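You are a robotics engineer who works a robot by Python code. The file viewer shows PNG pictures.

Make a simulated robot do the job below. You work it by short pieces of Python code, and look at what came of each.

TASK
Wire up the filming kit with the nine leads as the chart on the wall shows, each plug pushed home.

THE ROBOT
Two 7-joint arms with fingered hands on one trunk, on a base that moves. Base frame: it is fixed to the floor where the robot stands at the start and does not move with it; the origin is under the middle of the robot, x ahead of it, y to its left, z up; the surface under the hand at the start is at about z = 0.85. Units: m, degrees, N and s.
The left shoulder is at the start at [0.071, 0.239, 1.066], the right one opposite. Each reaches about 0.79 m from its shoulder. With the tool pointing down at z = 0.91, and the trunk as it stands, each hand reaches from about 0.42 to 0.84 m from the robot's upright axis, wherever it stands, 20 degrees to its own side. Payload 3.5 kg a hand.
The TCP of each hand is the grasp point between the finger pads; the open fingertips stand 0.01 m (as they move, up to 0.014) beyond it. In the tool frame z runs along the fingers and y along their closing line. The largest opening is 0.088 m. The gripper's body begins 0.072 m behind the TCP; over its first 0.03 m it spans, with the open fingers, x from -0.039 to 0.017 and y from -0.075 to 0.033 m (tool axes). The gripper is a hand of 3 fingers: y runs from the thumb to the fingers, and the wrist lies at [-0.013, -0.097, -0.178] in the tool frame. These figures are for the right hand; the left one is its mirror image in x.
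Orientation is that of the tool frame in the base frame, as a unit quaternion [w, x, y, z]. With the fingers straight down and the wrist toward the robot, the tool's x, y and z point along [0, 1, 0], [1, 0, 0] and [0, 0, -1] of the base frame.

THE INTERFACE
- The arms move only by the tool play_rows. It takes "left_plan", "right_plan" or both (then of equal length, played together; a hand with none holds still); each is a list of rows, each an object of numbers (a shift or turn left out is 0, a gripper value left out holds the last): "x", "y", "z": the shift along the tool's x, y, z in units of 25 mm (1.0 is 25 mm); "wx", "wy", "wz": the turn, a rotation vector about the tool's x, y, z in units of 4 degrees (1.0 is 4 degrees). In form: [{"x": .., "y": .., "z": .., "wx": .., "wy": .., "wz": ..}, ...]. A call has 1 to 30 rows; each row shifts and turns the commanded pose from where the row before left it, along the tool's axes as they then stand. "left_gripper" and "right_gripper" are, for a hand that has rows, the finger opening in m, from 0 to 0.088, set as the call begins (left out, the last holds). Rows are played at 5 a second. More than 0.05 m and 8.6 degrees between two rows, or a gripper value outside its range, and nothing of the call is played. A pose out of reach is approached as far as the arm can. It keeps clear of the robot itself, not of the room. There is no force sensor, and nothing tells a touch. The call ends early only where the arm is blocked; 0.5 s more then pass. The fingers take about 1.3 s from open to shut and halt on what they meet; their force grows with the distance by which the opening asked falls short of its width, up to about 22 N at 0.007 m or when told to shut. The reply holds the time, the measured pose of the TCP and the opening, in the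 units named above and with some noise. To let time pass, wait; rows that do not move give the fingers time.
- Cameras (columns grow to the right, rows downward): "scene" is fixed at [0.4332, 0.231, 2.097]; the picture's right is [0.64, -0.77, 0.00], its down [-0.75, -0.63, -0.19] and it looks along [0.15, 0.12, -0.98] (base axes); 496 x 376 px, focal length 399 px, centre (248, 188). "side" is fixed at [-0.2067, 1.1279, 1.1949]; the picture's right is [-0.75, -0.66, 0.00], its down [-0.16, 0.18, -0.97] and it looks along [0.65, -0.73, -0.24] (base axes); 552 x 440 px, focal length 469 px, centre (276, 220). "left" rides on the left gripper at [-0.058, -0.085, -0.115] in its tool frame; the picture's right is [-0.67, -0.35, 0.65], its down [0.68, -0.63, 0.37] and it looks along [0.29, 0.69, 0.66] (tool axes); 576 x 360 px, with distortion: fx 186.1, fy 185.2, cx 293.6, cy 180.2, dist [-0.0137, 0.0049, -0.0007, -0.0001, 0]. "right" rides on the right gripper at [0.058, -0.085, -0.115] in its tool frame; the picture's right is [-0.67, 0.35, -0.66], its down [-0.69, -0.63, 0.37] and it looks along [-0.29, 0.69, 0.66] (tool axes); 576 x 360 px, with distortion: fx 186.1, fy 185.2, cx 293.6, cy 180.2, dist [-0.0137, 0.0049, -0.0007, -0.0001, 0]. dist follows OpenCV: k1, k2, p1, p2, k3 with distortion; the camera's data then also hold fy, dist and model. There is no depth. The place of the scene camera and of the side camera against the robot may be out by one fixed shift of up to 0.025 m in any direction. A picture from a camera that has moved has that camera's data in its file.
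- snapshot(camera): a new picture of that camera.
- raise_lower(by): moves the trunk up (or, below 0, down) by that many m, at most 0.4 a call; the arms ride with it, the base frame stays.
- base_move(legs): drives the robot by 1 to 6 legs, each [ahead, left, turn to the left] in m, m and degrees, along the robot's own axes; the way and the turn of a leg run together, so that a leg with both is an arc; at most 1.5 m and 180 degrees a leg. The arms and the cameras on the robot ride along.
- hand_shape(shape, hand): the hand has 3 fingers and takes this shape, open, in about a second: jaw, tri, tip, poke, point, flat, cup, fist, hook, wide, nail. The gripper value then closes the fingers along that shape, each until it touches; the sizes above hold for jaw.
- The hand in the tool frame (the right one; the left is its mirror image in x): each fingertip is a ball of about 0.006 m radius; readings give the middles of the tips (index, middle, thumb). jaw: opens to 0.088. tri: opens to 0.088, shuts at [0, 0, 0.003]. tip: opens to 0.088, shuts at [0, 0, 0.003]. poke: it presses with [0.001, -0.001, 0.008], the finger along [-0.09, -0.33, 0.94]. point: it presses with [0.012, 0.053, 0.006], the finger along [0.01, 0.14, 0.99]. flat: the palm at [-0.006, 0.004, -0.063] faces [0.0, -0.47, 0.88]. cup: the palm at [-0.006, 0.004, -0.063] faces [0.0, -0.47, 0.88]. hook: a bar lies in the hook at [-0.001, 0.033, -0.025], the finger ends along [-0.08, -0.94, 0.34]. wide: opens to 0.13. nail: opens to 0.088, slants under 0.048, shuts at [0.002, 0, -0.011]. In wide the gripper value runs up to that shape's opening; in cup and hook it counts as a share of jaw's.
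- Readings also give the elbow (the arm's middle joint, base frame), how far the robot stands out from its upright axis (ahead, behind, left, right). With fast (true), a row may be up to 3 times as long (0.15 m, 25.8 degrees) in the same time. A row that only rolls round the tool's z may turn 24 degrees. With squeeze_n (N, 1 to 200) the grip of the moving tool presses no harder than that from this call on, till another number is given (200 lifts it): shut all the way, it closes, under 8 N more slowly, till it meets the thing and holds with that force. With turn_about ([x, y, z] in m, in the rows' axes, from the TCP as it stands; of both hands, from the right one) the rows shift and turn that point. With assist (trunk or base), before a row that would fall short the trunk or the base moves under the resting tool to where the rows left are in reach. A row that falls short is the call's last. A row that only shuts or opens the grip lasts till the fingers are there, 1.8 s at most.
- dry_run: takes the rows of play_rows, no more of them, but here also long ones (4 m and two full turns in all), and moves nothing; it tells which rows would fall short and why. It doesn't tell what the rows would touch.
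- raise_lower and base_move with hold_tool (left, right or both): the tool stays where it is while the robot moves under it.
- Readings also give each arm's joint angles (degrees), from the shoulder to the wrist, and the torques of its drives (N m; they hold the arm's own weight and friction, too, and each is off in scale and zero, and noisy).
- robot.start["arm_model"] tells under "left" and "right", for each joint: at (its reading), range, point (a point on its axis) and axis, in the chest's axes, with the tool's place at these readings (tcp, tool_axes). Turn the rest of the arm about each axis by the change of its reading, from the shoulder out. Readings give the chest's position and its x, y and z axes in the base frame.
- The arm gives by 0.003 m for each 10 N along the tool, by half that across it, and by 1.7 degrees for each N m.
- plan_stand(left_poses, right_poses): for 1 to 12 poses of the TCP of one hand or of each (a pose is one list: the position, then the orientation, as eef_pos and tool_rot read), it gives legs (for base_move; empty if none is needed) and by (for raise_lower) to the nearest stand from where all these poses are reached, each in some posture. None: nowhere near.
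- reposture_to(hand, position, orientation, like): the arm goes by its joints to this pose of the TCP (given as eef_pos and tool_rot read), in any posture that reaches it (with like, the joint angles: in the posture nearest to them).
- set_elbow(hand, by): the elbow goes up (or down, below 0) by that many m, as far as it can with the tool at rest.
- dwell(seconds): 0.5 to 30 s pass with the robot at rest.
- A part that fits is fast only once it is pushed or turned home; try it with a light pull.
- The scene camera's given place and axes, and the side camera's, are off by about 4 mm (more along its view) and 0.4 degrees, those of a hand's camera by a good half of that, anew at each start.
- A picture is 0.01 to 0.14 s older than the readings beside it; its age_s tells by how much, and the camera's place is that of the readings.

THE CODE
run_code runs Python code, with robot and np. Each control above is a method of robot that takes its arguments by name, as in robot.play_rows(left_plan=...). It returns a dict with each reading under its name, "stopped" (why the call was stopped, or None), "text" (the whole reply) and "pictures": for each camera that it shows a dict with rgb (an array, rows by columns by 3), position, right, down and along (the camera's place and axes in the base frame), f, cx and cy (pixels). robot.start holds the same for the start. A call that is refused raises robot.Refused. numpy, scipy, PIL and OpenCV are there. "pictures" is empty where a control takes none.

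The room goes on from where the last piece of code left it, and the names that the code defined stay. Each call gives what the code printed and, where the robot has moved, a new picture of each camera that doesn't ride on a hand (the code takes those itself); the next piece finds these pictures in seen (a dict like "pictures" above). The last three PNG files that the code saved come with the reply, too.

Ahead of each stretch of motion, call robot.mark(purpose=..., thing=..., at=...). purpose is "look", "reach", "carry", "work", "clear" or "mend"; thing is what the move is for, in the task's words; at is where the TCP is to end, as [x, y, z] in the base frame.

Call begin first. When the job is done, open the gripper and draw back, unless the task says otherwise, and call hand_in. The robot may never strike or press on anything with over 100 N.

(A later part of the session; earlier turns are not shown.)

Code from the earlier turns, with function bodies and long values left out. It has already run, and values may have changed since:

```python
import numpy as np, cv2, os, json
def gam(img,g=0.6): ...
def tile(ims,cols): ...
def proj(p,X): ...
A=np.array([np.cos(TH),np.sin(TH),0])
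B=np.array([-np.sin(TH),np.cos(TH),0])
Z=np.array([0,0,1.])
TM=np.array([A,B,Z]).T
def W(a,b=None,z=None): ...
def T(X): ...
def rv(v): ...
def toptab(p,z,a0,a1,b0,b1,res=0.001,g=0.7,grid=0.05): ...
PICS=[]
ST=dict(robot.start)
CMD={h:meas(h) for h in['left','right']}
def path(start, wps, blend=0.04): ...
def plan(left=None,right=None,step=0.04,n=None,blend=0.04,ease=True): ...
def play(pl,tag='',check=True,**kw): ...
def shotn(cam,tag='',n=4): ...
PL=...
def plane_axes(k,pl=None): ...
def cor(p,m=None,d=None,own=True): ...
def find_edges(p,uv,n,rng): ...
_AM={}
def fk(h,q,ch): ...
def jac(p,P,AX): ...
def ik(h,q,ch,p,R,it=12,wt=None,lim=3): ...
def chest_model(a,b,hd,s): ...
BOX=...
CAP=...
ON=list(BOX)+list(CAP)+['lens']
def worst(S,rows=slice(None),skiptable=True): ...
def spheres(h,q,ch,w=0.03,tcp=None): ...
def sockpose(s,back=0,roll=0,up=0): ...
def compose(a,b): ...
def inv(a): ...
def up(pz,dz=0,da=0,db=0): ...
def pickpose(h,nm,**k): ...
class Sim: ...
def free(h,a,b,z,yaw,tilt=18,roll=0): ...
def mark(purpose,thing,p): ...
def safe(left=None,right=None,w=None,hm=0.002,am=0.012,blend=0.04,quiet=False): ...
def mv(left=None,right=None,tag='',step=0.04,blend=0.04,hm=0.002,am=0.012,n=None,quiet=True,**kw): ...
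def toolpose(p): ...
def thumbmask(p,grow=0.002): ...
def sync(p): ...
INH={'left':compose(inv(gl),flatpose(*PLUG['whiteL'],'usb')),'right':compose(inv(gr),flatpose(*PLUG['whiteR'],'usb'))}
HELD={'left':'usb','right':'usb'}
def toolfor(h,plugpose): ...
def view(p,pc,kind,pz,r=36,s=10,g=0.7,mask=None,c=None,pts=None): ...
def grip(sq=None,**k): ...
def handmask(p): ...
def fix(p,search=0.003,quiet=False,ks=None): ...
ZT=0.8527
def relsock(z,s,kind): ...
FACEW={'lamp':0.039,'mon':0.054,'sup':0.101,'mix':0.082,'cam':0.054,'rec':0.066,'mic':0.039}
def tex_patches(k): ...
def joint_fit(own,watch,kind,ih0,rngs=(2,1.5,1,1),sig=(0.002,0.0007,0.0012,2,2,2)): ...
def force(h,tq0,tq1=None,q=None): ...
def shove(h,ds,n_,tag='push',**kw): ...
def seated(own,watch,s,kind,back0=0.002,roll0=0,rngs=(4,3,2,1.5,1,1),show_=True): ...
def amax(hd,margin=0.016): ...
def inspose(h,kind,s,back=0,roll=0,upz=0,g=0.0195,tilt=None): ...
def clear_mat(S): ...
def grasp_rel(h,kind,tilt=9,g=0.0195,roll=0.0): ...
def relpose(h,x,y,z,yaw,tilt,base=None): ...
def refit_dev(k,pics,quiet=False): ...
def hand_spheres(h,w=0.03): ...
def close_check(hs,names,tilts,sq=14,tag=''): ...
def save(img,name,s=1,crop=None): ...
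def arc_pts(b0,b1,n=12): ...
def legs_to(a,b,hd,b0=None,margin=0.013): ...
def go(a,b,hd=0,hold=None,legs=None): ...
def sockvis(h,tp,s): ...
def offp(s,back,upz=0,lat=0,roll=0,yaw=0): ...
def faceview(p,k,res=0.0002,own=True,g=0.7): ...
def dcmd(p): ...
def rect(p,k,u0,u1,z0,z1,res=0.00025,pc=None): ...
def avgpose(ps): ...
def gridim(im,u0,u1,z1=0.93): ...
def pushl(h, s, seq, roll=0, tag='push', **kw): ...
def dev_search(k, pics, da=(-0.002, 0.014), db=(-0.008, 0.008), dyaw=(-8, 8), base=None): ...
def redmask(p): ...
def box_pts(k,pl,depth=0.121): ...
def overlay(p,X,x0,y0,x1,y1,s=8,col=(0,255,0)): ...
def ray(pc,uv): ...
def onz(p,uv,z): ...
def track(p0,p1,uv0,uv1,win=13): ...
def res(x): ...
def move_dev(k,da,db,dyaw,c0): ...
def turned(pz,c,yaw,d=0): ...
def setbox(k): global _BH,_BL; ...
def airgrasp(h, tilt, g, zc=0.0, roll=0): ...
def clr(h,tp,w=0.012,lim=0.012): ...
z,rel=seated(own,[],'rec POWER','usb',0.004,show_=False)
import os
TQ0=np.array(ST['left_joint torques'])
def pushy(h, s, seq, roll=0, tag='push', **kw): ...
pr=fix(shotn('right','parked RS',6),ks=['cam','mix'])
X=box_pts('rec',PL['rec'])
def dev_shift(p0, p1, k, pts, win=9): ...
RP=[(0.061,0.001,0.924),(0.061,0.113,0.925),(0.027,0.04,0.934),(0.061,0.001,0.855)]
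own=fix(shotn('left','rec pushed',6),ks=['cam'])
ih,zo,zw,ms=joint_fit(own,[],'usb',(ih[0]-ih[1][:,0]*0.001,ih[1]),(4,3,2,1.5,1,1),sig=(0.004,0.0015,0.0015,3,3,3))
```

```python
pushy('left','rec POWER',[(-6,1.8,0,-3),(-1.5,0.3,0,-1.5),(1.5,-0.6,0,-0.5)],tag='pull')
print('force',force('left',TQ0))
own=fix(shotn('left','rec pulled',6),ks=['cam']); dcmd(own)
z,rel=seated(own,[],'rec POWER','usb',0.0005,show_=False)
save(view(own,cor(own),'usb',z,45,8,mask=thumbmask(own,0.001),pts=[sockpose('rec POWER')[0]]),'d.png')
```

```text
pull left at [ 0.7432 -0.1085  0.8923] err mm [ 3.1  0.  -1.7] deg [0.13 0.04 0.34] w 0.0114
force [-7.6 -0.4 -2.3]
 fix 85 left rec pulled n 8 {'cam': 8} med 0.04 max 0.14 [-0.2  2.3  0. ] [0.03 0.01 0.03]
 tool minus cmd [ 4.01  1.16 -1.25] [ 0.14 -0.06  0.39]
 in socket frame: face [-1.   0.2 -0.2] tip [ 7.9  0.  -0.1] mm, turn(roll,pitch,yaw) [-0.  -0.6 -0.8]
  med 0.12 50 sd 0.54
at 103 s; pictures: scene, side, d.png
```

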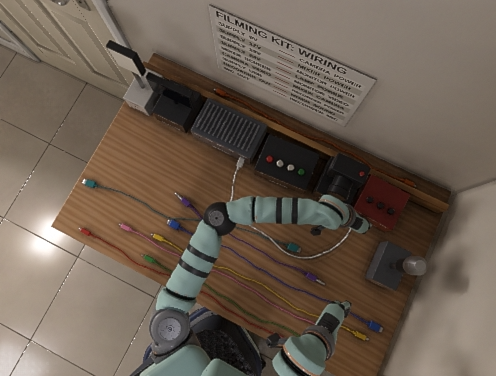

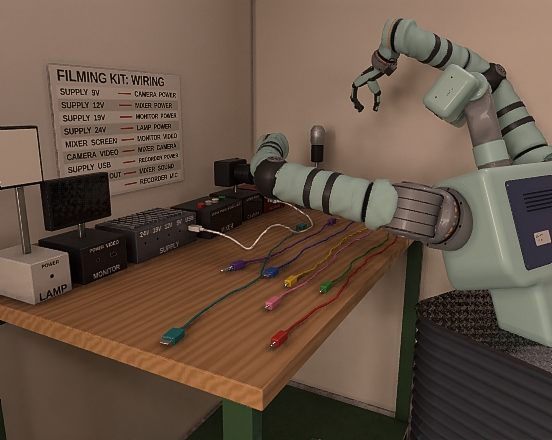

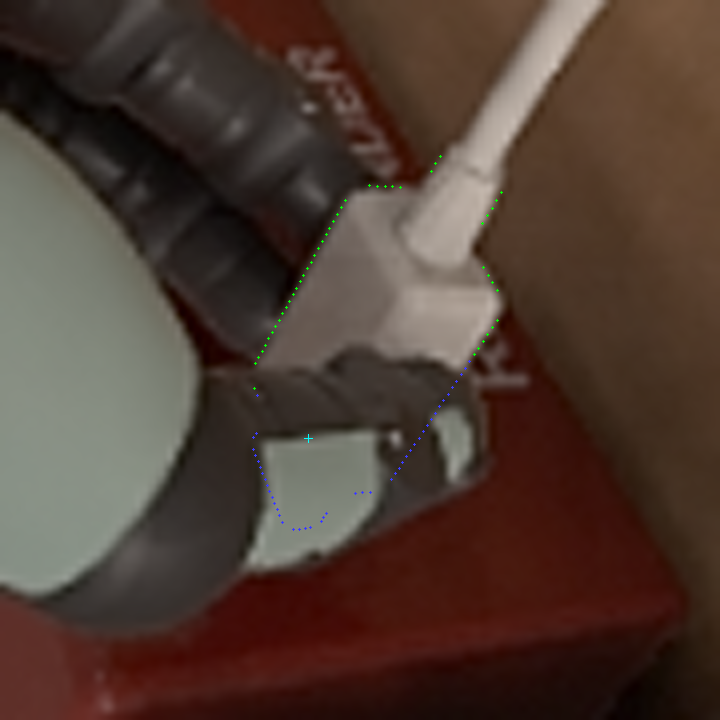

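```python
for i in(82,84,85):
    z_,rel=seated(PICS[i],[],'rec POWER','usb',0.0005,show_=False); print('   rear centre',np.round((rel[0]-rel[1][:,0]*0.029)*1000,2))
dev_shift(PICS[84],PICS[85],'rec',RP+[(0.027,0.0,0.862)]); dev_shift(PICS[82],PICS[85],'rec',RP+[(0.027,0.0,0.862)])
# plug's rear corner, tracked
sp=sockpose('rec POWER',0.0007); X=sp[0]+sp[1]@[-0.029,0.004,0.003]
for i in(82,84):
    a_=proj(cor(PICS[i]),X)[0]; b_=proj(cor(PICS[85]),X)[0]; c_=track(PICS[i],PICS[85],[a_],[b_],9)[0]; print(i,np.round((onz(PICS[85],c_,X[2])-T(X))*1000,2))
```

```text
in socket frame: face [ 0. -0.  0.] tip [8.9 0.1 0. ] mm, turn(roll,pitch,yaw) [-1.8 -0.1  0.8]
  med 0.16 50 sd 0.6
   rear centre [-28.95  -0.45  -0.04]
 in socket frame: face [-0.7  0.  -0. ] tip [ 8.2 -0.  -0.2] mm, turn(roll,pitch,yaw) [-0.5  1.1 -0.4]
  med 0.14 55 sd 0.51
   rear centre [-29.66   0.21   0.53]
 in socket frame: face [-1.   0.2 -0.2] tip [ 7.9  0.  -0.1] mm, turn(roll,pitch,yaw) [-0.  -0.6 -0.8]
  med 0.12 50 sd 0.54
   rear centre [-29.99   0.54  -0.54]
 shift of rec 84 -> 85 [[-0.9, 0.1], [-1.0, 0.1], [0.8, -0.9], [-0.4, -0.2], [-0.3, 0.4]]
 shift of rec 82 -> 85 [[-0.7, 0.2], [-2.4, 0.6], [0.2, -0.2], [-0.3, -0.0], [2.0, -0.6]]
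82 [-1.68  1.7   0.  ]
84 [-1.87  1.74  0.  ]
at 103 s; pictures: none, as the robot has not moved
```

```python
pushy('left','rec POWER',[(-3,0.8,0,-1.5),(-7.5,2,0,-3),(-7.5,2,0,-3),(-3.5,0.6,0,-1.5)],tag='press')
print('force',force('left',TQ0))
grip(left=0.027)
own=fix(shotn('left','rec released',6),ks=['cam']); dcmd(own)
z,rel=seated(own,[],'rec POWER','usb',0.0005,show_=False)
save(view(own,cor(own),'usb',z,50,8,mask=thumbmask(own,0.001),pts=[sockpose('rec POWER')[0]]),'c.png')
HELD['left']=None
print(robot.start['arm_model']['left']['joints'] if 'joints' in robot.start['arm_model']['left'] else robot.start['arm_model']['left'])
```

```text
press left at [ 0.7443 -0.1084  0.8932] err mm [-0.9 -1.1 -0.8] deg [0.03 0.08 0.15] w 0.0111
force [-0.3  1.2 -2.1]
left w 0.0277 [[-0.0054, 0.0194, 0.0027], [0.009, 0.021, 0.0034], [0.0004, -0.0198, 0.0017]]
 fix 86 left rec released n 8 {'cam': 8} med 0.07 max 0.17 [ 1.9  2.1 -0.3] [ 0.09 -0.03  0.02]
 tool minus cmd [ 0.87  1.21 -1.6 ] [0.04 0.05 0.3 ]
 in socket frame: face [-0.8  0.1  0. ] tip [8.1 0.  0.3] mm, turn(roll,pitch,yaw) [-2.1 -1.9 -0.2]
  med 0.1 66 sd 0.45
{'at': [-38.59, 92.97, 107.68, 111.65, 154.69, -130.39, 71.81], 'range': [[-66.0, 170.0], [-23.0, 147.0], [-147.0, 147.0], [2.0, 144.0], [-164.0, 164.0], [-164.0, 164.0], [-172.0, 172.0]], 'point': [[0.0368, 0.1711, 0.001], [0.0244, 0.2372, 0.0052], [0.0105, 0.3259, 0.0146], [-0.0123, 0.5317, 0.0638], [0.021, 0.5204, 0.1531], [0.0927, 0.4413, 0.3156], [0.1356, 0.4414, 0.2812]], 'axis': [[0.0012, -0.9548, -0.2972], [0.7831, 0.1857, -0.5935], [0.1539, -0.9826, -0.1044], [0.9292, 0.1799, -0.323], [-0.3692, 0.4065, -0.8357], [-0.905, -0.2691, -0.3295], [-0.78, -0.0017, 0.6257]], 'slides': [False, False, False, False, False, False, False], 'tcp': [0.2304, 0.4291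, 0.1671], 'tool_axes': [[0.0003, 1.0, 0.0031], [0.9692, -0.001, 0.2464], [0.2464, 0.0029, -0.9692]]}
at 105 s; pictures: scene, side, c.png
```

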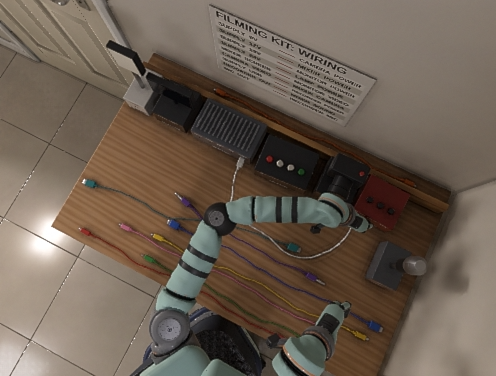

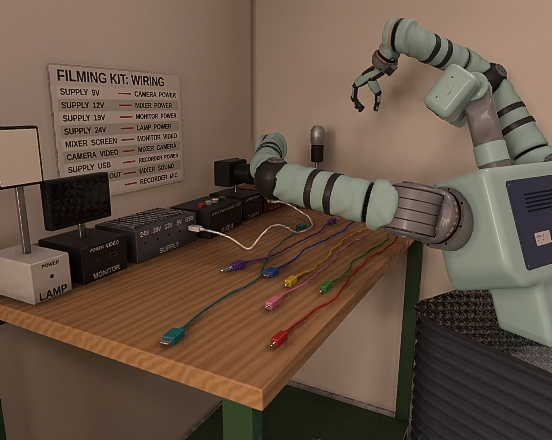

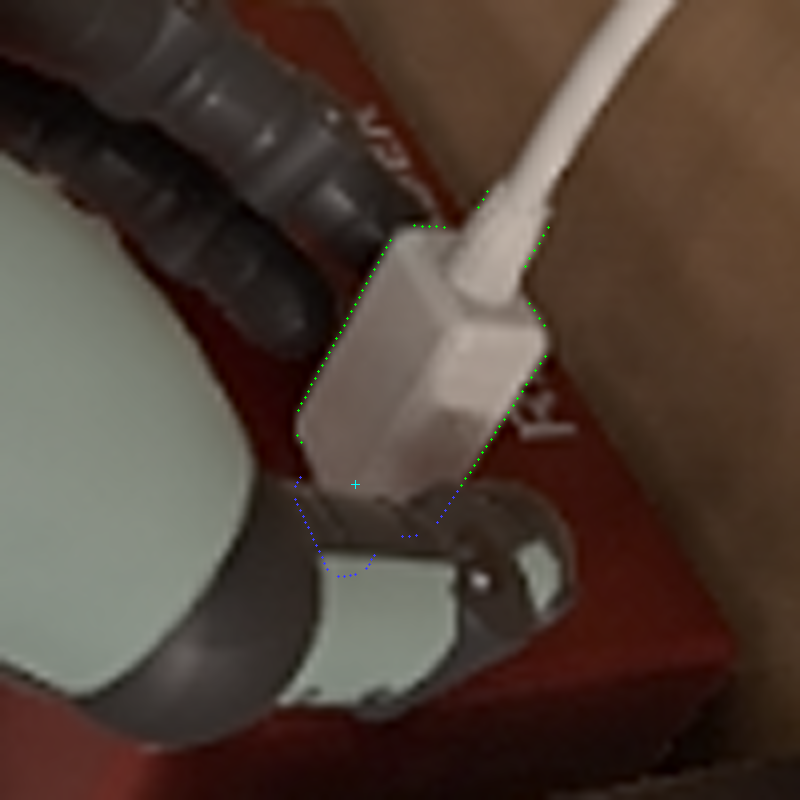

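```python
sync(own)
def S0(quiet=False):
    s=Sim(); s.quiet=quiet; return s
print('--- L: retreat, purple L pick, rec MIC')
for tilt in(14,20):
  for roll in(-10,-20,-30):
    gr=grasp_rel('left','big',tilt,0.0195)
    print(tilt,roll,'start',clr('left',compose(offp('rec MIC',0.036,0,0,roll),gr),0.009,0.01),'end',clr('left',compose(offp('rec MIC',-0.003,0,0,roll,-3),gr),0.009,0.01))
s=S0(); pk=pickpose('left','purpleL',tilt=16); gr=grasp_rel('left','big',16,0.0195)
s.move(left=[up(CMD['left'],0.03,-0.02),free('left',0.62,0.1,0.98,20,16),up(pk,0.06),pk],tag='to purpleL')
s.move(left=[up(pk,0.06),free('left',0.57,0.1,0.99,20,16),compose(offp('rec MIC',0.06,0.07,0.02,-20),gr),compose(offp('rec MIC',0.036,0,0,-20),gr)],tag='to MIC',w=0.01)
s.move(left=[compose(offp('rec MIC',-0.003,0,0,-20,-3),gr)],tag='ins')
print('--- R: purple R pick, mic OUT')
pk=pickpose('right','purpleR',tilt=12); gr=grasp_rel('right','big',12,0.0195)
for roll in(25,35,45):
    s2=s.copy(); s2.move(right=[up(pk,0.08),pk],tag='to purpleR'); s2.move(right=[up(pk,0.05),compose(offp('mic OUT',0.06,0.01,0,roll),gr),compose(offp('mic OUT',-0.003,0,0,roll),gr)],tag='mic roll %d'%roll,w=0.01)
print(T(compose(offp('mic OUT',0,0,0,35),gr)[1]@[-0.013,-0.097,-0.178]))
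sc=shotn('scene','now',3); save(toptab(cor(sc),ZT+0.004,0.3,0.98,-0.38,0.73,0.0008),'a.png')
```

```text
--- L: retreat, purple L pick, rec MIC
14 -10 start [('idx', 'mic', 9.6), ('mid', 'mic', 9.3), ('idx2', 'mic', 0.1), ('mid2', 'mic', -0.3), ('idx3', 'mic', -10.7), ('mid3', 'mic', -7.6)] end [('mid', 'rec', 6.1), ('idx2', 'mic', 3.0), ('mid2', 'rec', 6.4), ('idx3', 'mic', -7.4), ('mid3', 'rec', 8.3)]
14 -20 start [('idx', 'mic', 9.9), ('idx2', 'mic', 2.8), ('mid2', 'mic', 3.1), ('idx3', 'mic', -4.9), ('mid3', 'mic', -1.7)] end [('mid', 'rec', 6.0), ('idx2', 'mic', 5.1), ('mid2', 'rec', 6.0), ('idx3', 'mic', -4.9), ('mid3', 'rec', 8.5), ('flange2', 'lens', -1.5)]
14 -30 start [('idx2', 'mic', 6.0), ('mid2', 'mic', 7.0), ('idx3', 'mic', 2.4), ('mid3', 'mic', 5.6)] end [('mid', 'rec', 5.8), ('idx2', 'mic', 7.9), ('mid2', 'rec', 5.5), ('idx3', 'mic', 2.1), ('mid3', 'rec', 9.1), ('flange', 'lens', 3.7), ('flange2', 'lens', -13.6)]
20 -10 start [('idx', 'mic', 9.5), ('mid', 'mic', 9.5), ('idx2', 'mic', 0.0), ('mid2', 'mic', -0.0), ('idx3', 'mic', -10.8), ('mid3', 'mic', -6.9)] end [('mid', 'rec', 6.3), ('idx2', 'mic', 2.3), ('mid2', 'rec', 7.9), ('idx3', 'mic', -9.9), ('mid3', 'mic', 9.0)]
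20 -20 start [('idx', 'mic', 9.9), ('idx2', 'mic', 2.6), ('mid2', 'mic', 3.5), ('idx3', 'mic', -5.4), ('mid3', 'mic', -1.0)] end [('mid', 'rec', 6.2), ('idx2', 'mic', 4.4), ('mid2', 'rec', 7.5), ('idx3', 'mic', -6.0), ('flange2', 'lens', 9.5)]
20 -30 start [('idx2', 'mic', 5.8), ('mid2', 'mic', 7.6), ('idx3', 'mic', 1.5), ('mid3', 'mic', 6.4)] end [('mid', 'rec', 6.0), ('idx2', 'mic', 7.1), ('mid2', 'rec', 7.0), ('idx3', 'mic', 0.9), ('flange2', 'lens', 1.2)]
to purpleL | arms apart 158
   l ERR 45mm lim 3(j2) q4 73 sv 0.078 hand 12 mid/rec arm 21 flange/lens q [112 144 -88 140  95 -77  55] el [0.27 0.53 1.06]
to MIC | arms apart 133
   l ERR 44mm lim 3(j2) q4 75 sv 0.056 hand -5 idx3/mic arm 35 wrist/lens q [114  59 -85  75 128 -34 -28] el [0.55 0.23 1.04]
ins | arms apart 209
   l lim 25(j5) q4 58 sv 0.059 hand -6 idx3/mic arm -10 wrist/lens q [109  52 -76  58 139 -46 -42] el [0.55 0.21 1.01]
--- R: purple R pick, mic OUT
to purpleR | arms apart 63
   r lim 7(j1) q4 76 sv 0.096 hand 23 idx3/table arm 37 elbow/rwall q [135  27 -91  95  99 -87  99] el [ 0.28 -0.26  1.1 ]
mic roll 25 | arms apart 70
   r lim 3(j5) q4 21 sv 0.017 hand 3 mid2/mic arm -122 elbow/rwall q [ 108   26  -37   21  161 -123  -53] el [ 0.29 -0.31  0.98]
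to purpleR | arms apart 63
   r lim 7(j1) q4 76 sv 0.096 hand 23 idx3/table arm 37 elbow/rwall q [135  27 -91  95  99 -87  99] el [ 0.28 -0.26  1.1 ]
mic roll 35 | arms apart 70
   r ERR 5mm lim 3(j5) q4 19 sv 0.014 hand 3 mid2/mic arm -128 elbow/rwall q [ 104   25  -26   19  161 -126  -51] el [ 0.29 -0.31  0.97]
to purpleR | arms apart 63
   r lim 7(j1) q4 76 sv 0.096 hand 23 idx3/table arm 37 elbow/rwall q [135  27 -91  95  99 -87  99] el [ 0.28 -0.26  1.1 ]
mic roll 45 | arms apart 70
   r ERR 9mm lim 3(j5) q4 12 sv 0.002 hand 3 mid2/mic arm -133 elbow/rwall q [ 104   22  -14   12  161 -131  -50] el [ 0.29 -0.3   0.96]
[-0.0243 -0.1809  0.0892]
at 105 s; pictures: a.png
```

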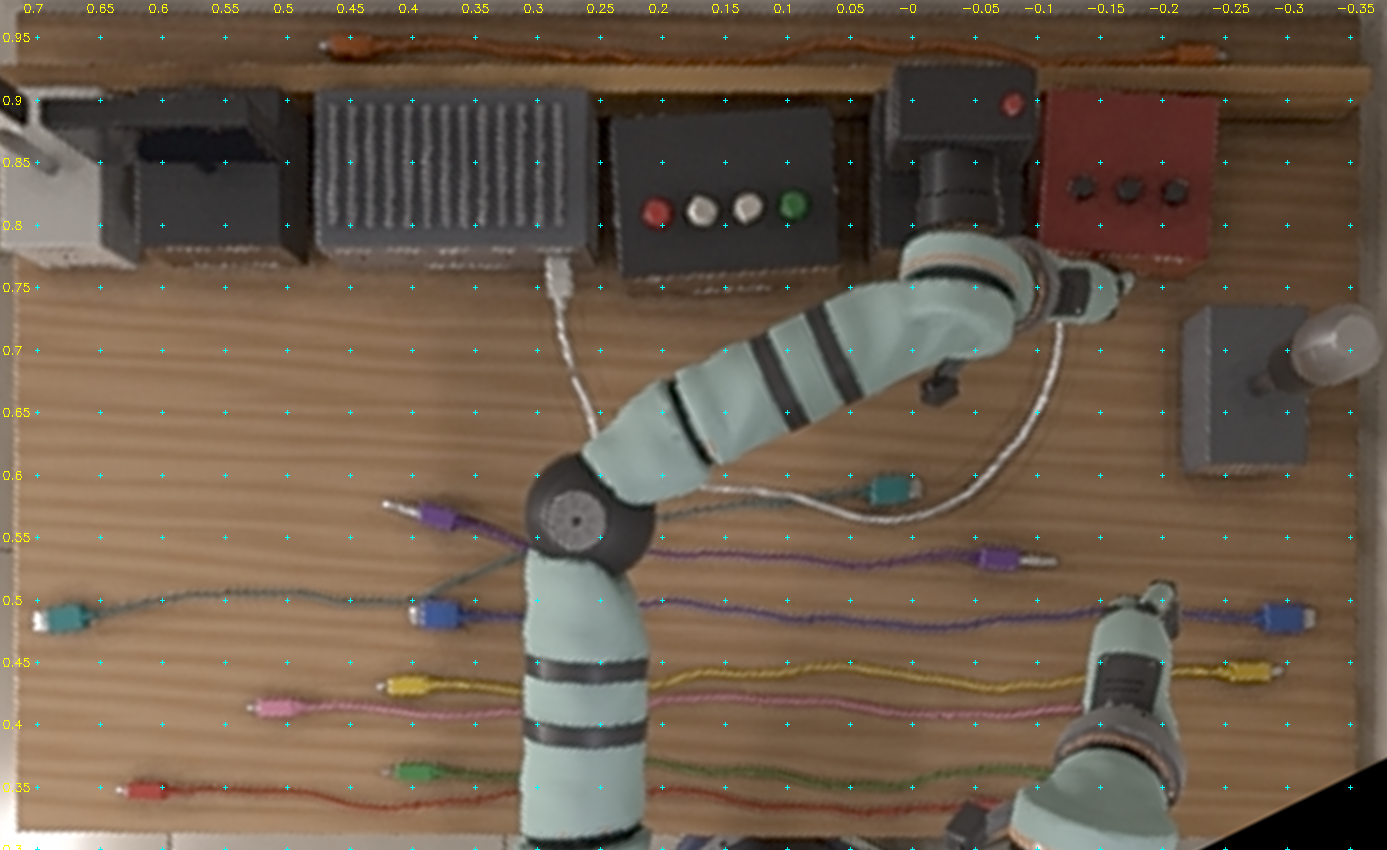

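```python
s=S0(True); s.move(left=[up(CMD['left'],0.03,-0.02),free('left',0.66,0.0,1.0,0,16)])
s.quiet=False
pk=pickpose('right','purpleR',tilt=12); gr=grasp_rel('right','big',12,0.0195)
s.move(right=[up(pk,0.08),pk],tag='to purpleR')
for roll in(-20,-30,-40,-50):
    s2=s.copy(); s2.move(right=[up(pk,0.05),compose(offp('mic OUT',0.06,0.01,0,roll),gr),compose(offp('mic OUT',-0.003,0,0,roll),gr)],tag='mic roll %d'%roll,w=0.01)
print('--- L reverse pick')
s=S0(); pk=pickpose('left','purpleR',tilt=12); gr=grasp_rel('left','big',12,0.0195)
s.move(left=[up(CMD['left'],0.03,-0.02),free('left',0.62,-0.09,0.96,-40,16),up(pk,0.04),pk],tag='to purpleR')
for roll in(0,15):
    s2=s.copy(); s2.move(left=[up(pk,0.05),compose(offp('mic OUT',0.06,0.01,0,roll),gr),compose(offp('mic OUT',-0.003,0,0,roll),gr)],tag='mic roll %d'%roll,w=0.01)
for tr in(-0.15,-0.072,0,0.05,0.1,0.2): c=chest_model(0,0,0,tr); print(tr,np.round(T(c[0]),3),np.round(T(fk('left',ST['left_joint angles'],c)[2][1]),3))
```

```text
to purpleR | arms apart 73
   r lim 7(j1) q4 76 sv 0.096 hand 23 idx3/table arm 37 elbow/rwall q [135  27 -91  95  99 -87  99] el [ 0.28 -0.26  1.1 ]
mic roll -20 | arms apart 84
   r lim 24(j5) q4 50 sv 0.062 hand 3 mid2/mic arm -78 elbow/rwall q [ 117   32  -64   50  138 -109  -45] el [ 0.28 -0.32  1.03]
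mic roll -30 | arms apart 85
   r lim 29(j5) q4 54 sv 0.067 hand 3 mid2/mic arm -65 elbow/rwall q [ 119   31  -68   54  132 -110  -41] el [ 0.28 -0.31  1.04]
mic roll -40 | arms apart 84
   r lim 31(j1) q4 56 sv 0.072 hand 3 mid2/mic arm -50 elbow/rwall q [ 120   29  -71   56  127 -113  -36] el [ 0.29 -0.3   1.04]
mic roll -50 | arms apart 84
   r lim 31(j1) q4 58 sv 0.075 hand 3 mid2/mic arm -34 elbow/rwall q [ 122   26  -74   58  122 -116  -32] el [ 0.29 -0.28  1.04]
--- L reverse pick
to purpleR | arms apart 129
   l ERR 85mm lim 3(j5) q4 73 sv 0.078 hand 12 mid/rec arm -9 elbow/table q [  82   46  -27   84  161 -139  -38] el [0.54 0.23 0.89]
mic roll 0 | arms apart 39
   l ERR 87mm lim 3(j5) q4 73 sv 0.094 hand 3 mid2/mic arm 3 elbow/table q [102  29 -42  73  92 -94  22] el [0.52 0.11 0.96]
mic roll 15 | arms apart 38
   l ERR 86mm lim 3(j5) q4 55 sv 0.071 hand 3 mid2/mic arm 3 elbow/table q [ 113   24  -52   55  104 -103   20] el [0.5  0.07 1.  ]
-0.15 [0.119 0.004 0.889] [0.18  0.235 0.885]
-0.072 [0.082 0.004 0.984] [0.144 0.235 0.988]
0 [0.047 0.004 1.068] [0.107 0.235 1.079]
0.05 [0.021 0.004 1.123] [0.08  0.235 1.14 ]
0.1 [-0.005  0.004  1.176] [0.053 0.235 1.198]
0.2 [-0.026  0.004  1.277] [0.03  0.235 1.303]
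at 105 s; pictures: none, as the robot has not moved
```

```python
QI={'left':np.array([112,55,-70,70,125,-70,-25.]),'right':np.array([120,40,-75,65,125,-105,-35.])}
QP={'left':np.array([130,75,-85,100,110,-100,70.]),'right':np.array([135,40,-88,95,100,-90,90.])}
def stat(h,tp,stand,q0,w=0.012,elbow=0):
    ch=chest_model(*stand); q=np.array(q0,float); p0,R0,_,_=fk(h,q,ch); f,L=path((p0,R0),[tp])
    for u in np.linspace(0,1,8)[1:]: q,e=ik(h,q,ch,*f(u*L),it=6)
    q,e=ik(h,q,ch,*tp)
    if elbow:
        z0=fk(h,q,ch)[2][3][2]
        for i in range(30):
            x,R,P,AX=fk(h,q,ch); nv=np.linalg.svd(jac(x,P,AX))[2][-1]; dz=fk(h,q+nv,ch)[2][3][2]-P[3][2]; rem=z0+elbow-P[3][2]
            if abs(rem)<0.003 or abs(dz)<1e-4: break
            q,e=ik(h,q+nv*np.clip(rem/dz,-5,5),ch,*tp)
    S=spheres(h,q,ch,w,tp[0]); rg=_AM[h][5]; mm=np.minimum(q-rg[:,0],rg[:,1]-q); x,R,P,AX=fk(h,q,ch); wa=worst(S,slice(14,None))
    return dict(e=e,lim=mm.min(),j=mm.argmin()+1,q=q,sv=np.linalg.svd(jac(x,P,AX))[1][-1],arm=wa,S=S,el=T(P[3]))
def ss(r): return ('ERR%d '%(r['e']*1000) if r['e']>0.002 else '')+'lim%d(j%d) q4 %d %d %s/%s'%(r['lim'],r['j'],r['q'][3],r['arm'][0]*1000,r['arm'][1],r['arm'][2])
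grR=grasp_rel('right','big',12); grL=grasp_rel('left','big',14)
tR=compose(offp('mic OUT',-0.003,0,-0.022,-40),grR); tL=free('left',0.70,-0.243,0.93,0,10,-25); tM=compose(offp('rec MIC',-0.003,0,0,0,-3),grL)
for hd in(-35,-28,-20,-12):
  for b0 in(0.11,0.15,0.19,0.23):
    st=(amax(hd),b0,hd,-0.072)
    print(hd,b0,'| R mic',ss(stat('right',tR,st,QI['right'])),'| +el',ss(stat('right',tR,st,QI['right'],elbow=0.05)),'| L steady',ss(stat('left',tL,st,QI['left'])),'| L MIC',ss(stat('left',tM,st,QI['left'])),'| L pick',ss(stat('left',pickpose('left','purpleL',tilt=14),st,QP['left'])))
```

```text
-35 0.11 | R mic lim30(j4) q4 32 32 wrist/michead | +el lim0(j5) q4 32 32 wrist/michead | L steady lim45(j5) q4 65 47 flange/michead | L MIC lim36(j5) q4 46 35 fa1/lens | L pick ERR129 lim3(j4) q4 140 95 flange/table
-35 0.15 | R mic lim22(j4) q4 24 32 wrist/michead | +el lim0(j5) q4 24 32 wrist/michead | L steady lim44(j5) q4 54 47 flange/michead | L MIC lim25(j4) q4 27 39 wrist/lens | L pick ERR68 lim6(j4) q4 137 96 flange/table
-35 0.19 | R mic ERR3 lim9(j4) q4 11 34 wrist/michead | +el ERR3 lim9(j4) q4 11 34 wrist/michead | L steady lim36(j4) q4 38 47 flange/michead | L MIC ERR15 lim14(j4) q4 16 37 wrist/lens | L pick ERR33 lim2(j4) q4 141 93 shoulder/table
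-35 0.23 | R mic ERR13 lim12(j4) q4 14 37 flange/michead | +el ERR13 lim12(j4) q4 14 37 flange/michead | L steady ERR24 lim18(j4) q4 20 47 flange/michead | L MIC ERR37 lim13(j4) q4 15 35 wrist/lens | L pick ERR26 lim2(j4) q4 141 52 elbow/table
-28 0.11 | R mic lim36(j5) q4 58 -10 elbow/rwall | +el lim21(j5) q4 58 6 elbow/rwall | L steady lim42(j5) q4 54 47 flange/michead | L MIC lim24(j4) q4 26 39 wrist/lens | L pick ERR46 lim3(j4) q4 140 93 flange/table
-28 0.15 | R mic lim36(j5) q4 54 18 elbow/rwall | +el lim20(j5) q4 54 32 wrist/michead | L steady lim36(j4) q4 38 47 flange/michead | L MIC ERR15 lim14(j4) q4 16 37 wrist/lens | L pick ERR20 lim4(j4) q4 139 68 elbow/table
-28 0.19 | R mic lim37(j5) q4 49 32 wrist/michead | +el lim17(j5) q4 49 32 wrist/michead | L steady ERR25 lim22(j4) q4 24 47 wrist/lens | L MIC ERR36 lim14(j4) q4 16 35 wrist/lens | L pick ERR25 lim4(j4) q4 139 56 elbow/table
-28 0.23 | R mic lim38(j5) q4 41 32 wrist/michead | +el lim10(j5) q4 41 32 wrist/michead | L steady ERR33 lim5(j5) q4 13 49 flange/michead | L MIC ERR97 lim6(j4) q4 8 40 fa1/lens | L pick ERR30 lim4(j1) q4 138 95 flange/table
-20 0.11 | R mic lim34(j5) q4 77 -50 elbow/rwall | +el lim28(j5) q4 77 -36 elbow/rwall | L steady lim35(j4) q4 37 47 flange/michead | L MIC ERR17 lim13(j5) q4 17 37 wrist/lens | L pick ERR5 lim4(j4) q4 139 47 elbow/table
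-20 0.15 | R mic lim35(j5) q4 75 -23 elbow/rwall | +el lim27(j5) q4 75 -9 elbow/rwall | L steady ERR8 lim9(j4) q4 11 48 flange/michead | L MIC ERR38 lim17(j5) q4 19 36 wrist/lens | L pick ERR6 lim3(j4) q4 140 82 shoulder/table
-20 0.19 | R mic lim35(j5) q4 71 7 elbow/rwall | +el lim27(j5) q4 71 20 elbow/rwall | L steady ERR75 lim19(j4) q4 21 46 wrist/lens | L MIC ERR95 lim7(j4) q4 9 40 wrist/lens | L pick ERR13 lim3(j4) q4 140 93 flange/table
-20 0.23 | R mic lim35(j5) q4 65 32 wrist/michead | +el lim25(j5) q4 65 32 wrist/michead | L steady ERR60 lim5(j5) q4 12 50 flange/michead | L MIC ERR84 lim16(j4) q4 18 33 wrist/lens | L pick ERR15 lim4(j4) q4 139 93 flange/table
-12 0.11 | R mic lim33(j5) q4 94 -76 elbow/rwall | +el lim30(j5) q4 94 -61 elbow/rwall | L steady ERR7 lim5(j5) q4 17 48 flange/michead | L MIC ERR65 lim20(j4) q4 22 39 fa1/lens | L pick lim3(j4) q4 140 85 shoulder/table
-12 0.15 | R mic lim33(j5) q4 91 -48 elbow/rwall | +el lim30(j5) q4 91 -35 elbow/rwall | L steady ERR31 lim3(j5) q4 17 48 flange/michead | L MIC ERR57 lim12(j4) q4 14 35 wrist/lens | L pick lim3(j4) q4 140 86 shoulder/table
-12 0.19 | R mic lim33(j5) q4 87 -17 elbow/rwall | +el lim29(j5) q4 87 -2 elbow/rwall | L steady ERR113 lim6(j4) q4 8 45 flange/michead | L MIC ERR132 lim19(j4) q4 21 39 fa1/lens | L pick ERR10 lim5(j4) q4 138 -16 elbow/table
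-12 0.23 | R mic lim33(j5) q4 82 16 elbow/rwall | +el lim29(j5) q4 82 30 elbow/rwall | L steady ERR164 lim21(j2) q4 23 43 flange/michead | L MIC ERR106 lim16(j4) q4 18 33 wrist/lens | L pick ERR15 lim6(j4) q4 137 93 flange/table
at 105 s; pictures: none, as the robot has not moved
```

```python
X=box_pts('mic',PL['mic'])
save(tile([overlay(PICS[74],X,220,70,340,200,5),overlay(PICS[76],X,225,15,365,175,4),overlay(PICS[73],X,200,145,280,215,9),overlay(PICS[86],X,225,0,365,160,4)],2),'a.png')
```

```text
at 105 s; pictures: a.png
```

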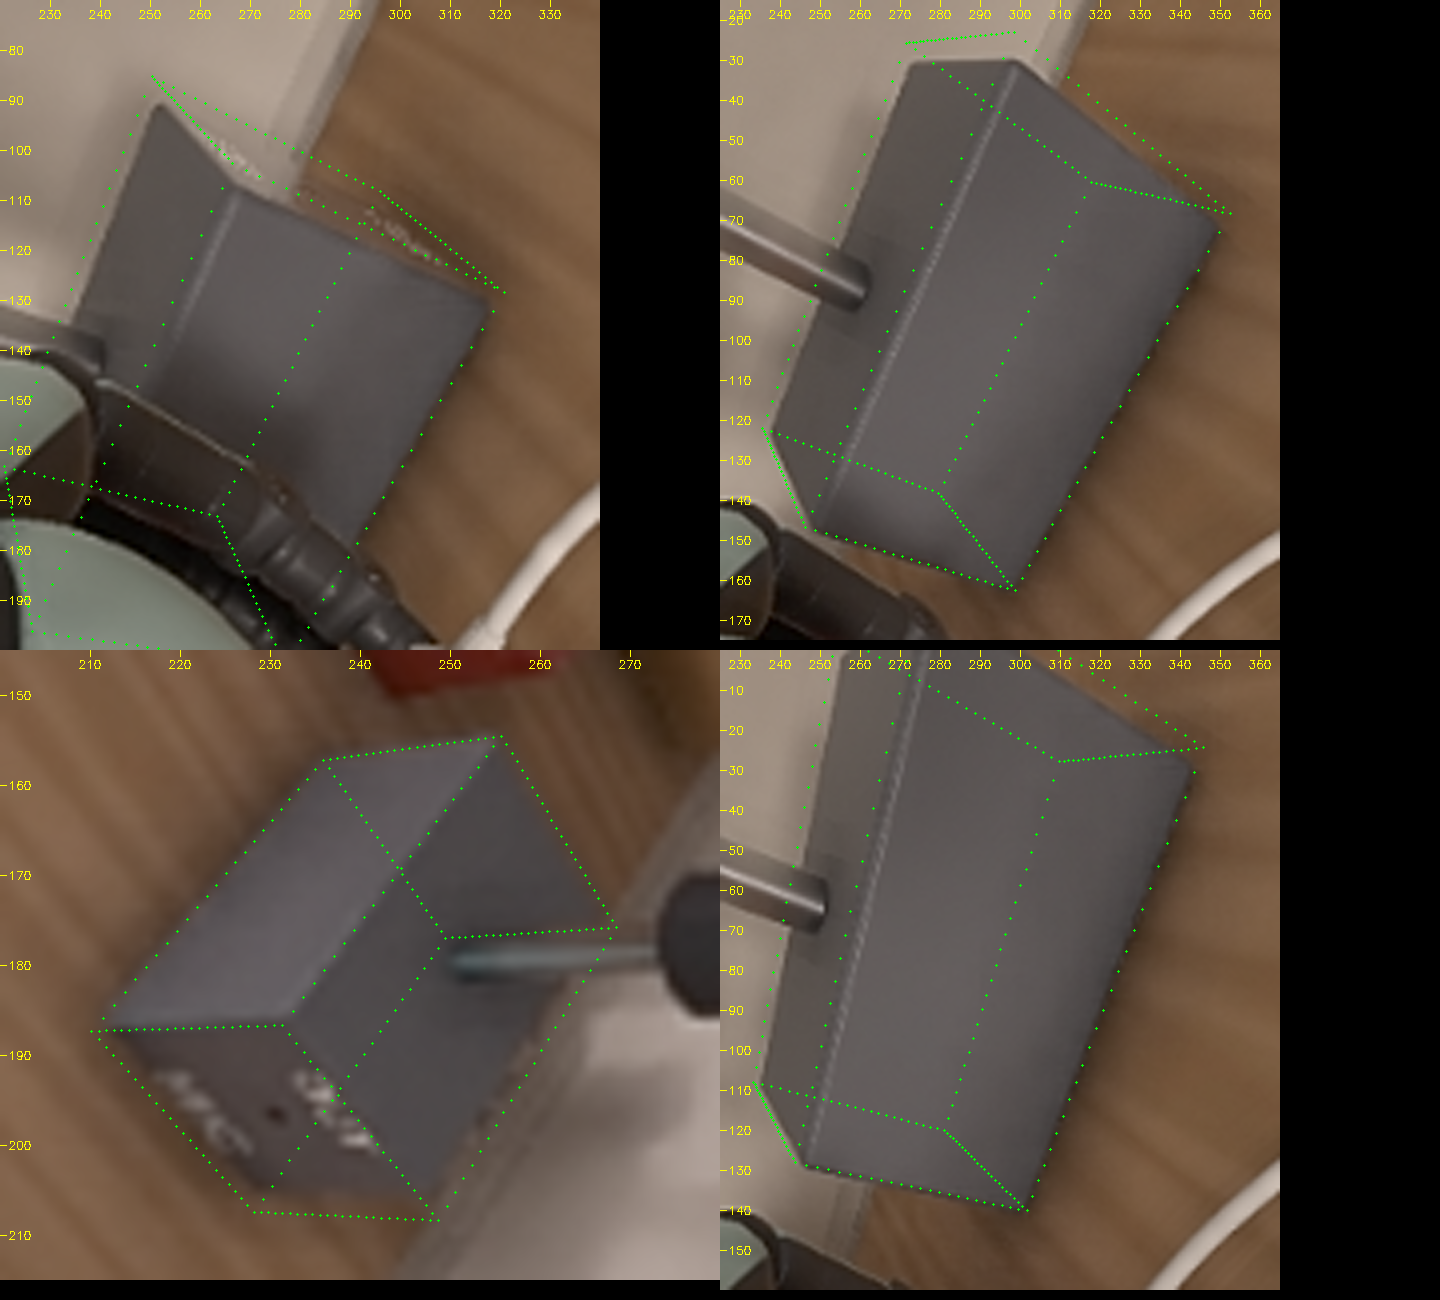

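```python
def box_sil(pc,x,dims,r=0.002,step=0.004):
    # x=(a,b,yaw) of the front face's centre; dims=(depth,width,height)
    D,Wd,H=dims; R=TM@rv([0,0,x[2]]) if False else rv([0,0,x[2]])@np.array([A,B,Z]).T; C=W(x[0],x[1],ZT)+R@[D/2,0,H/2]; c=(pc['position']-C)@R; hs=np.array(dims)/2; out=[]
    for ax in range(3):
        i,j=[k for k in range(3) if k!=ax]
        for si in(1,-1):
            for sj in(1,-1):
                e=np.array([si*(hs[i]-r),sj*(hs[j]-r)]); v=c[[i,j]]-e; dn=np.linalg.norm(v); v/=dn; cs=r/dn
                for sg in(1,-1):
                    n2=v*cs+sg*np.array([-v[1],v[0]])*np.sqrt(1-cs*cs)
                    if n2[0]*si>0 and n2[1]*sj>0:
                        for t in np.arange(-hs[ax]+0.005,hs[ax]-0.0049,step):
                            n=np.zeros(3); n[[i,j]]=n2; q=np.zeros(3); q[i]=si; q[j]=sj; q[ax]=t/(hs[ax]-r); E=np.zeros(3); E[ax]=1; out.append((q,n,E))
    return [np.array(v) for v in zip(*out)]
def box_world(x,dims,Q,Nn,r=0.002):
    D,Wd,H=dims; R=rv([0,0,x[2]])@np.array([A,B,Z]).T; C=W(x[0],x[1],ZT)+R@[D/2,0,H/2]; return C+(Q*(np.array(dims)/2-r)+Nn*r)@R.T,R
def fit_box(pics,x0,dims0,sigx=(0.005,0.005,4),sigd=(0.003,0.003,0.002),rngs=(6,4,2.5,1.5,1),masks=None,show_=None):
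    x=np.r_[x0,dims0].astype(float); mu=x.copy(); sig=np.r_[sigx,sigd]
    for rg in rngs:
        obs=[]
        for k,p in enumerate(pics):
            pc=cor(p); Q,Nn,E=box_sil(pc,x[:3],x[3:]); X,R=box_world(x[:3],x[3:],Q,Nn); uv=proj(pc,X); e=proj(pc,X+E@R.T*0.001)-uv; n=np.stack([-e[:,1],e[:,0]],1); n/=np.linalg.norm(n,axis=1)[:,None]
            v=X-pc['position']; ok=(uv[:,0]>4)&(uv[:,1]>4)&(uv[:,0]<572)&(uv[:,1]<356)&(v@pc['along']/np.linalg.norm(v,axis=1)>0.4)
            ui=np.clip(uv.astype(int),0,[575,359]); ok&=handmask(p)[ui[:,1],ui[:,0]]==0
            if masks and masks[k] is not None: ok&=masks[k][ui[:,1],ui[:,0]]==0
            off,g=find_edges(p,uv[ok],n[ok],rg); gd=g>0.04; obs.append((pc,Q[ok][gd],Nn[ok][gd],(uv[ok]+n[ok]*off[:,None])[gd],n[ok][gd],np.minimum(g[gd]/0.2,1)*np.where((Q[ok][gd][:,2]==-1),0.5,1)))
        f=lambda x:np.concatenate([((proj(pc,box_world(x[:3],x[3:],Q,Nn)[0])-t)*n).sum(1)*w/0.5 for pc,Q,Nn,t,n,w in obs if len(Q)])
        for it in range(3):
            r_=f(x); J=np.array([(f(x+np.eye(6)[a]*sig[a]*1e-3)-r_)/(sig[a]*1e-3) for a in range(6)]).T; w=1/(1+(r_/(0.7*rg))**2); Hs=J.T@(J*w[:,None])+np.diag(1/sig**2); x=x-np.linalg.solve(Hs,J.T@(w*r_)+(x-mu)/sig**2)
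    print(' box',np.round(x,4),'sd',np.round(np.sqrt(np.diag(np.linalg.inv(Hs)))*[1000,1000,1,1000,1000,1000],2),'med',round(np.median(np.abs(f(x)))*0.5,2),len(f(x)))
    if show_:
        ims=[]
        for p,(pc,Q,Nn,t,n,w) in zip(pics,obs):
            if not len(Q): continue
            X=box_world(x[:3],x[3:],Q,Nn)[0]; uv=proj(pc,X); lo=np.clip(uv.min(0)-10,0,None).astype(int); hi=np.minimum(uv.max(0)+10,[576,360]).astype(int); ims.append(overlay(p,X,lo[0],lo[1],hi[0],hi[1],max(2,int(560/max(hi-lo)))))
        save(tile(ims,min(3,len(ims))),show_)
    return x
BXM=fit_box([PICS[i] for i in(72,73,74,76,77,78,80,86)],(0.603,-0.247,1.0),(0.118,0.074,0.071),show_='a.png')
```

```text
box [ 0.6023 -0.2469  0.2057  0.1186  0.0749  0.0713] sd [0.06 0.2  0.11 0.11 0.28 0.07] med 0.11 829
at 105 s; pictures: a.png
```

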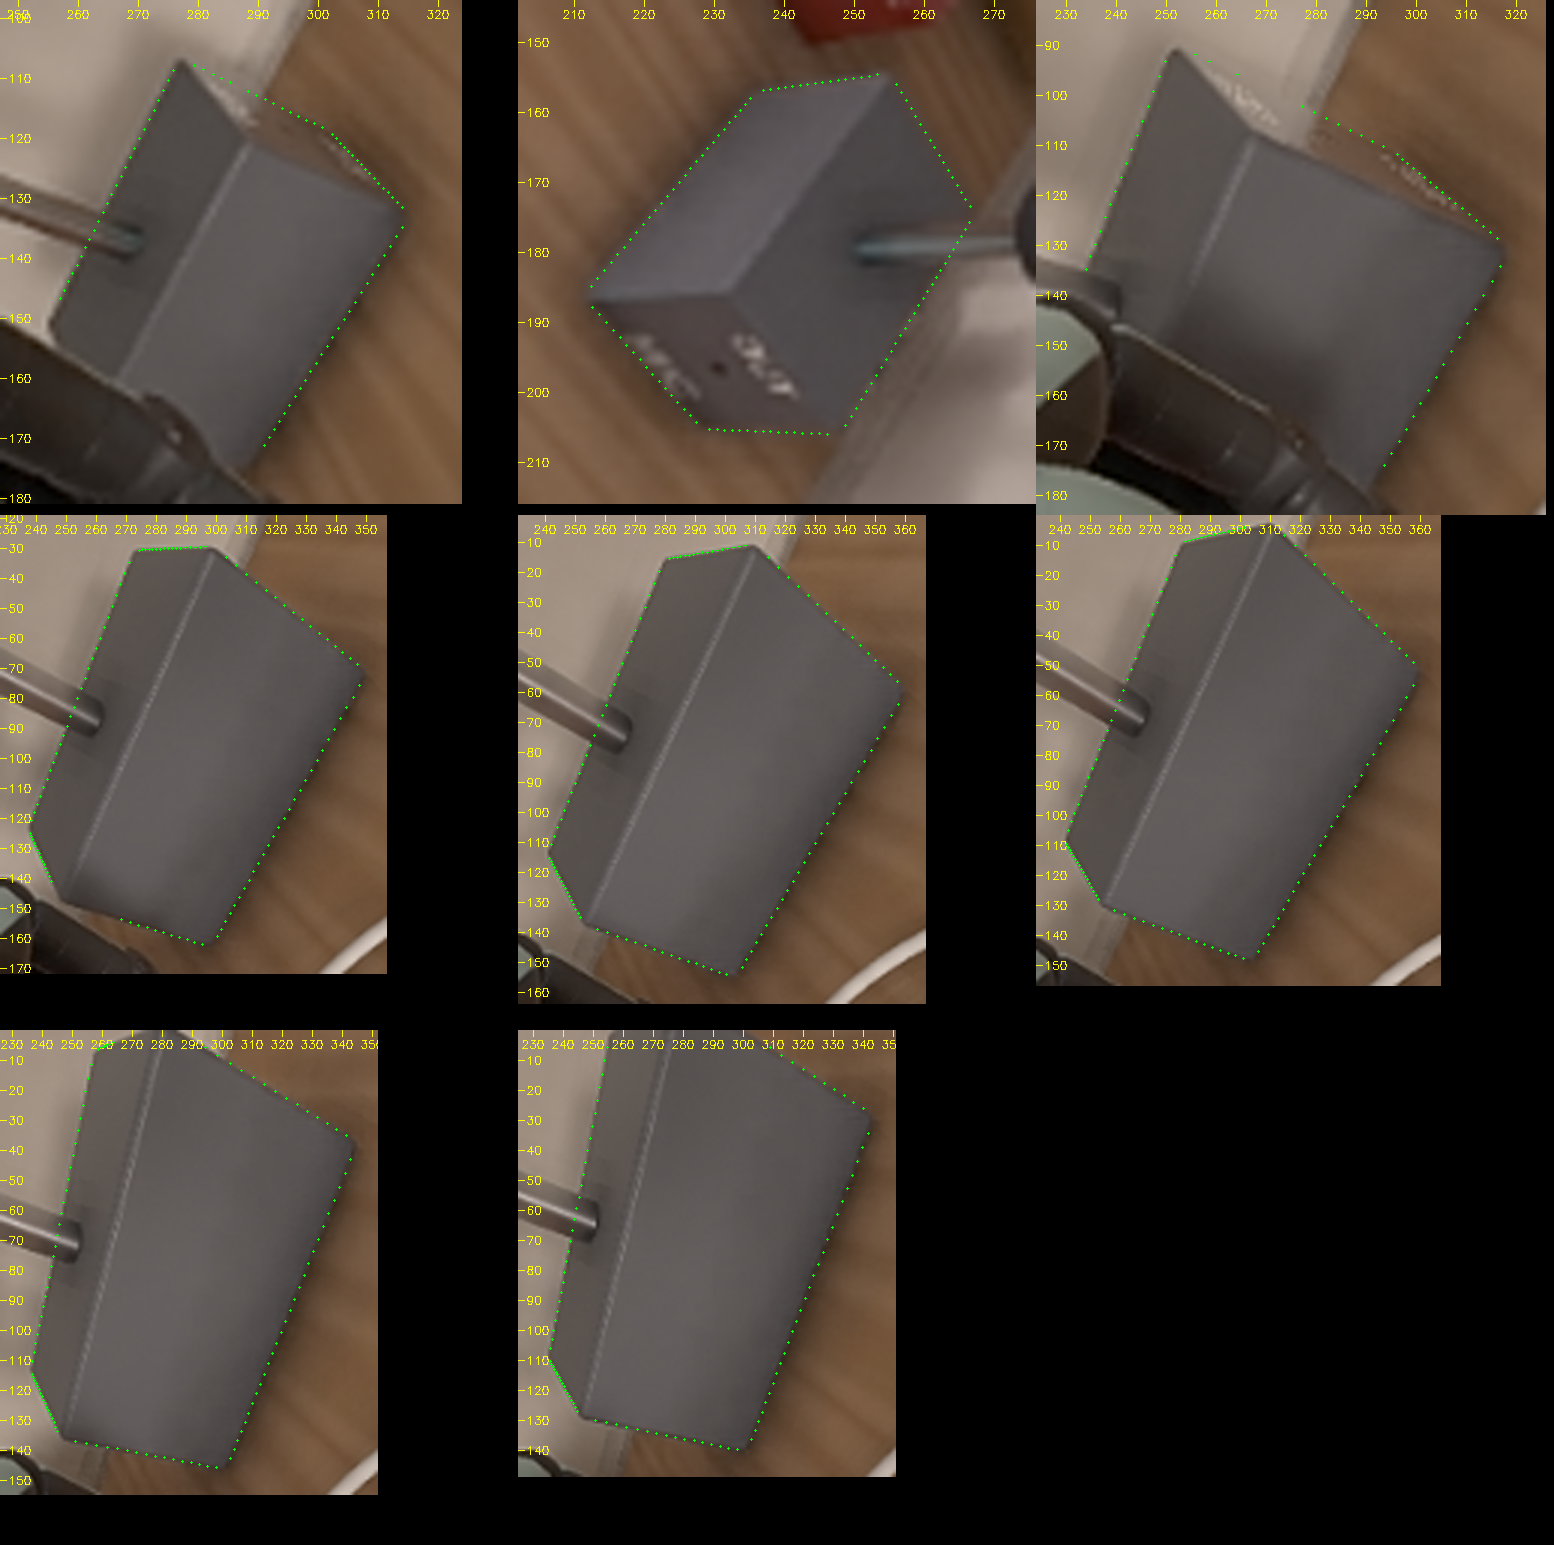

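```python
def setmic(x):
    PL['mic']=[x[0],x[2],x[1]]; FACEW['mic']=0.0375; setbox('mic'); c=np.array([x[0],x[1],0])+rv([0,0,x[2]])@[0.0593,0,0]
    CAP['micstem']=([c[0],c[1],0.92],[c[0],c[1],1.0],0.006); CAP['michead']=([c[0],c[1],1.015],[c[0],c[1],1.097],0.023)
setmic(BXM); print(BOX['mic'])
N0=free('left',0.665,-0.166,0.879,0,10,-20)
print(clr('left',N0,0.027,0.02))
S=hand_spheres('left',0.027); S[:,:3]=N0[0]+S[:,:3]@N0[1].T; gap=clear_mat(S)[:,ON.index('mic')].min(); print(gap)
wps=[up(CMD['left'],0.028,-0.016),free('left',0.69,-0.15,0.925,0,14,-12),N0]
mark('clear','white lead: draw back from the plug',wps[1][0])
safe(wps,None,{'left':0.027},quiet=False)
pl=plan(left=wps); print(len(pl['left']))
```

```text
([0.6023327580335835, np.float64(-0.2844481610073053), 0.8527], [np.float64(0.7224666038012096), np.float64(-0.20901786351090565), 0.925])
[('idx', 'mic', 17.9), ('mid', 'mic', 18.7), ('thb', 'table', 10.7), ('idx2', 'mic', 12.3), ('mid2', 'mic', 13.2), ('idx3', 'mic', 6.6), ('mid3', 'mic', 7.8), ('thb2', 'table', 20.0)]
0.006622962121722678
check | arms apart 156
   l lim 49(j5) q4 73 sv 0.061 hand 7 idx3/mic arm 21 flange/lens q [100  61 -65  86 108 -43  -6] el [0.55 0.26 0.99]
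6
at 105 s; pictures: none, as the robot has not moved
```

```python
mark('reach','microphone: ease it aside to free RECORDER MIC',N0[0])
mv(left=wps,tag='to mic'); TQ0=np.array(ST['left_joint torques'])
pa=fix(shotn('left','beside mic',4))
mark('work','microphone: ease it 2 cm aside to free RECORDER MIC',N0[0]-B*0.029)
shove('left',[0.006,0.012,0.018,0.024,0.029],-B,'nudge'); print('force',force('left',TQ0),ST['left_fingertips'])
pb=fix(shotn('left','mic nudged',5)); pr=fix(shotn('right','mic nudged',5),ks=['cam','mix'])
save(tile([cv2.resize(gam(pa),None,fx=1.5,fy=1.5),cv2.resize(gam(pb),None,fx=1.5,fy=1.5),cv2.resize(gam(pr),None,fx=1.5,fy=1.5)],2),'b.png')
```

```text
to mic left at [ 0.6662 -0.168   0.8807] err mm [ 1.2 -2.   1.7] deg [ 0.31  0.05 -0.11] w 0.0275
 fix 88 left beside mic n 6 {'rec': 6} med 0.08 max 0.16 [ 1.9  1.9 -0.5] [0.   0.   0.07]
  nudge left at [ 0.664  -0.1936  0.8822] err mm [-1.   1.4  3.2] deg [-1.12  0.12  0.14] w 0.0275
force [-2.1 -8.7 -3.5] [[-0.0054, 0.0194, 0.0027], [0.0102, 0.0202, 0.0034], [0.0004, -0.0198, 0.0017]]
 fix 89 left mic nudged n 3 {'rec': 3} med 0.06 max 0.10 [1.1 2.3 0.1] [ 0.01 -0.    0.06]
 fix 90 no labels seen
at 109 s; pictures: scene, side, b.png
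```

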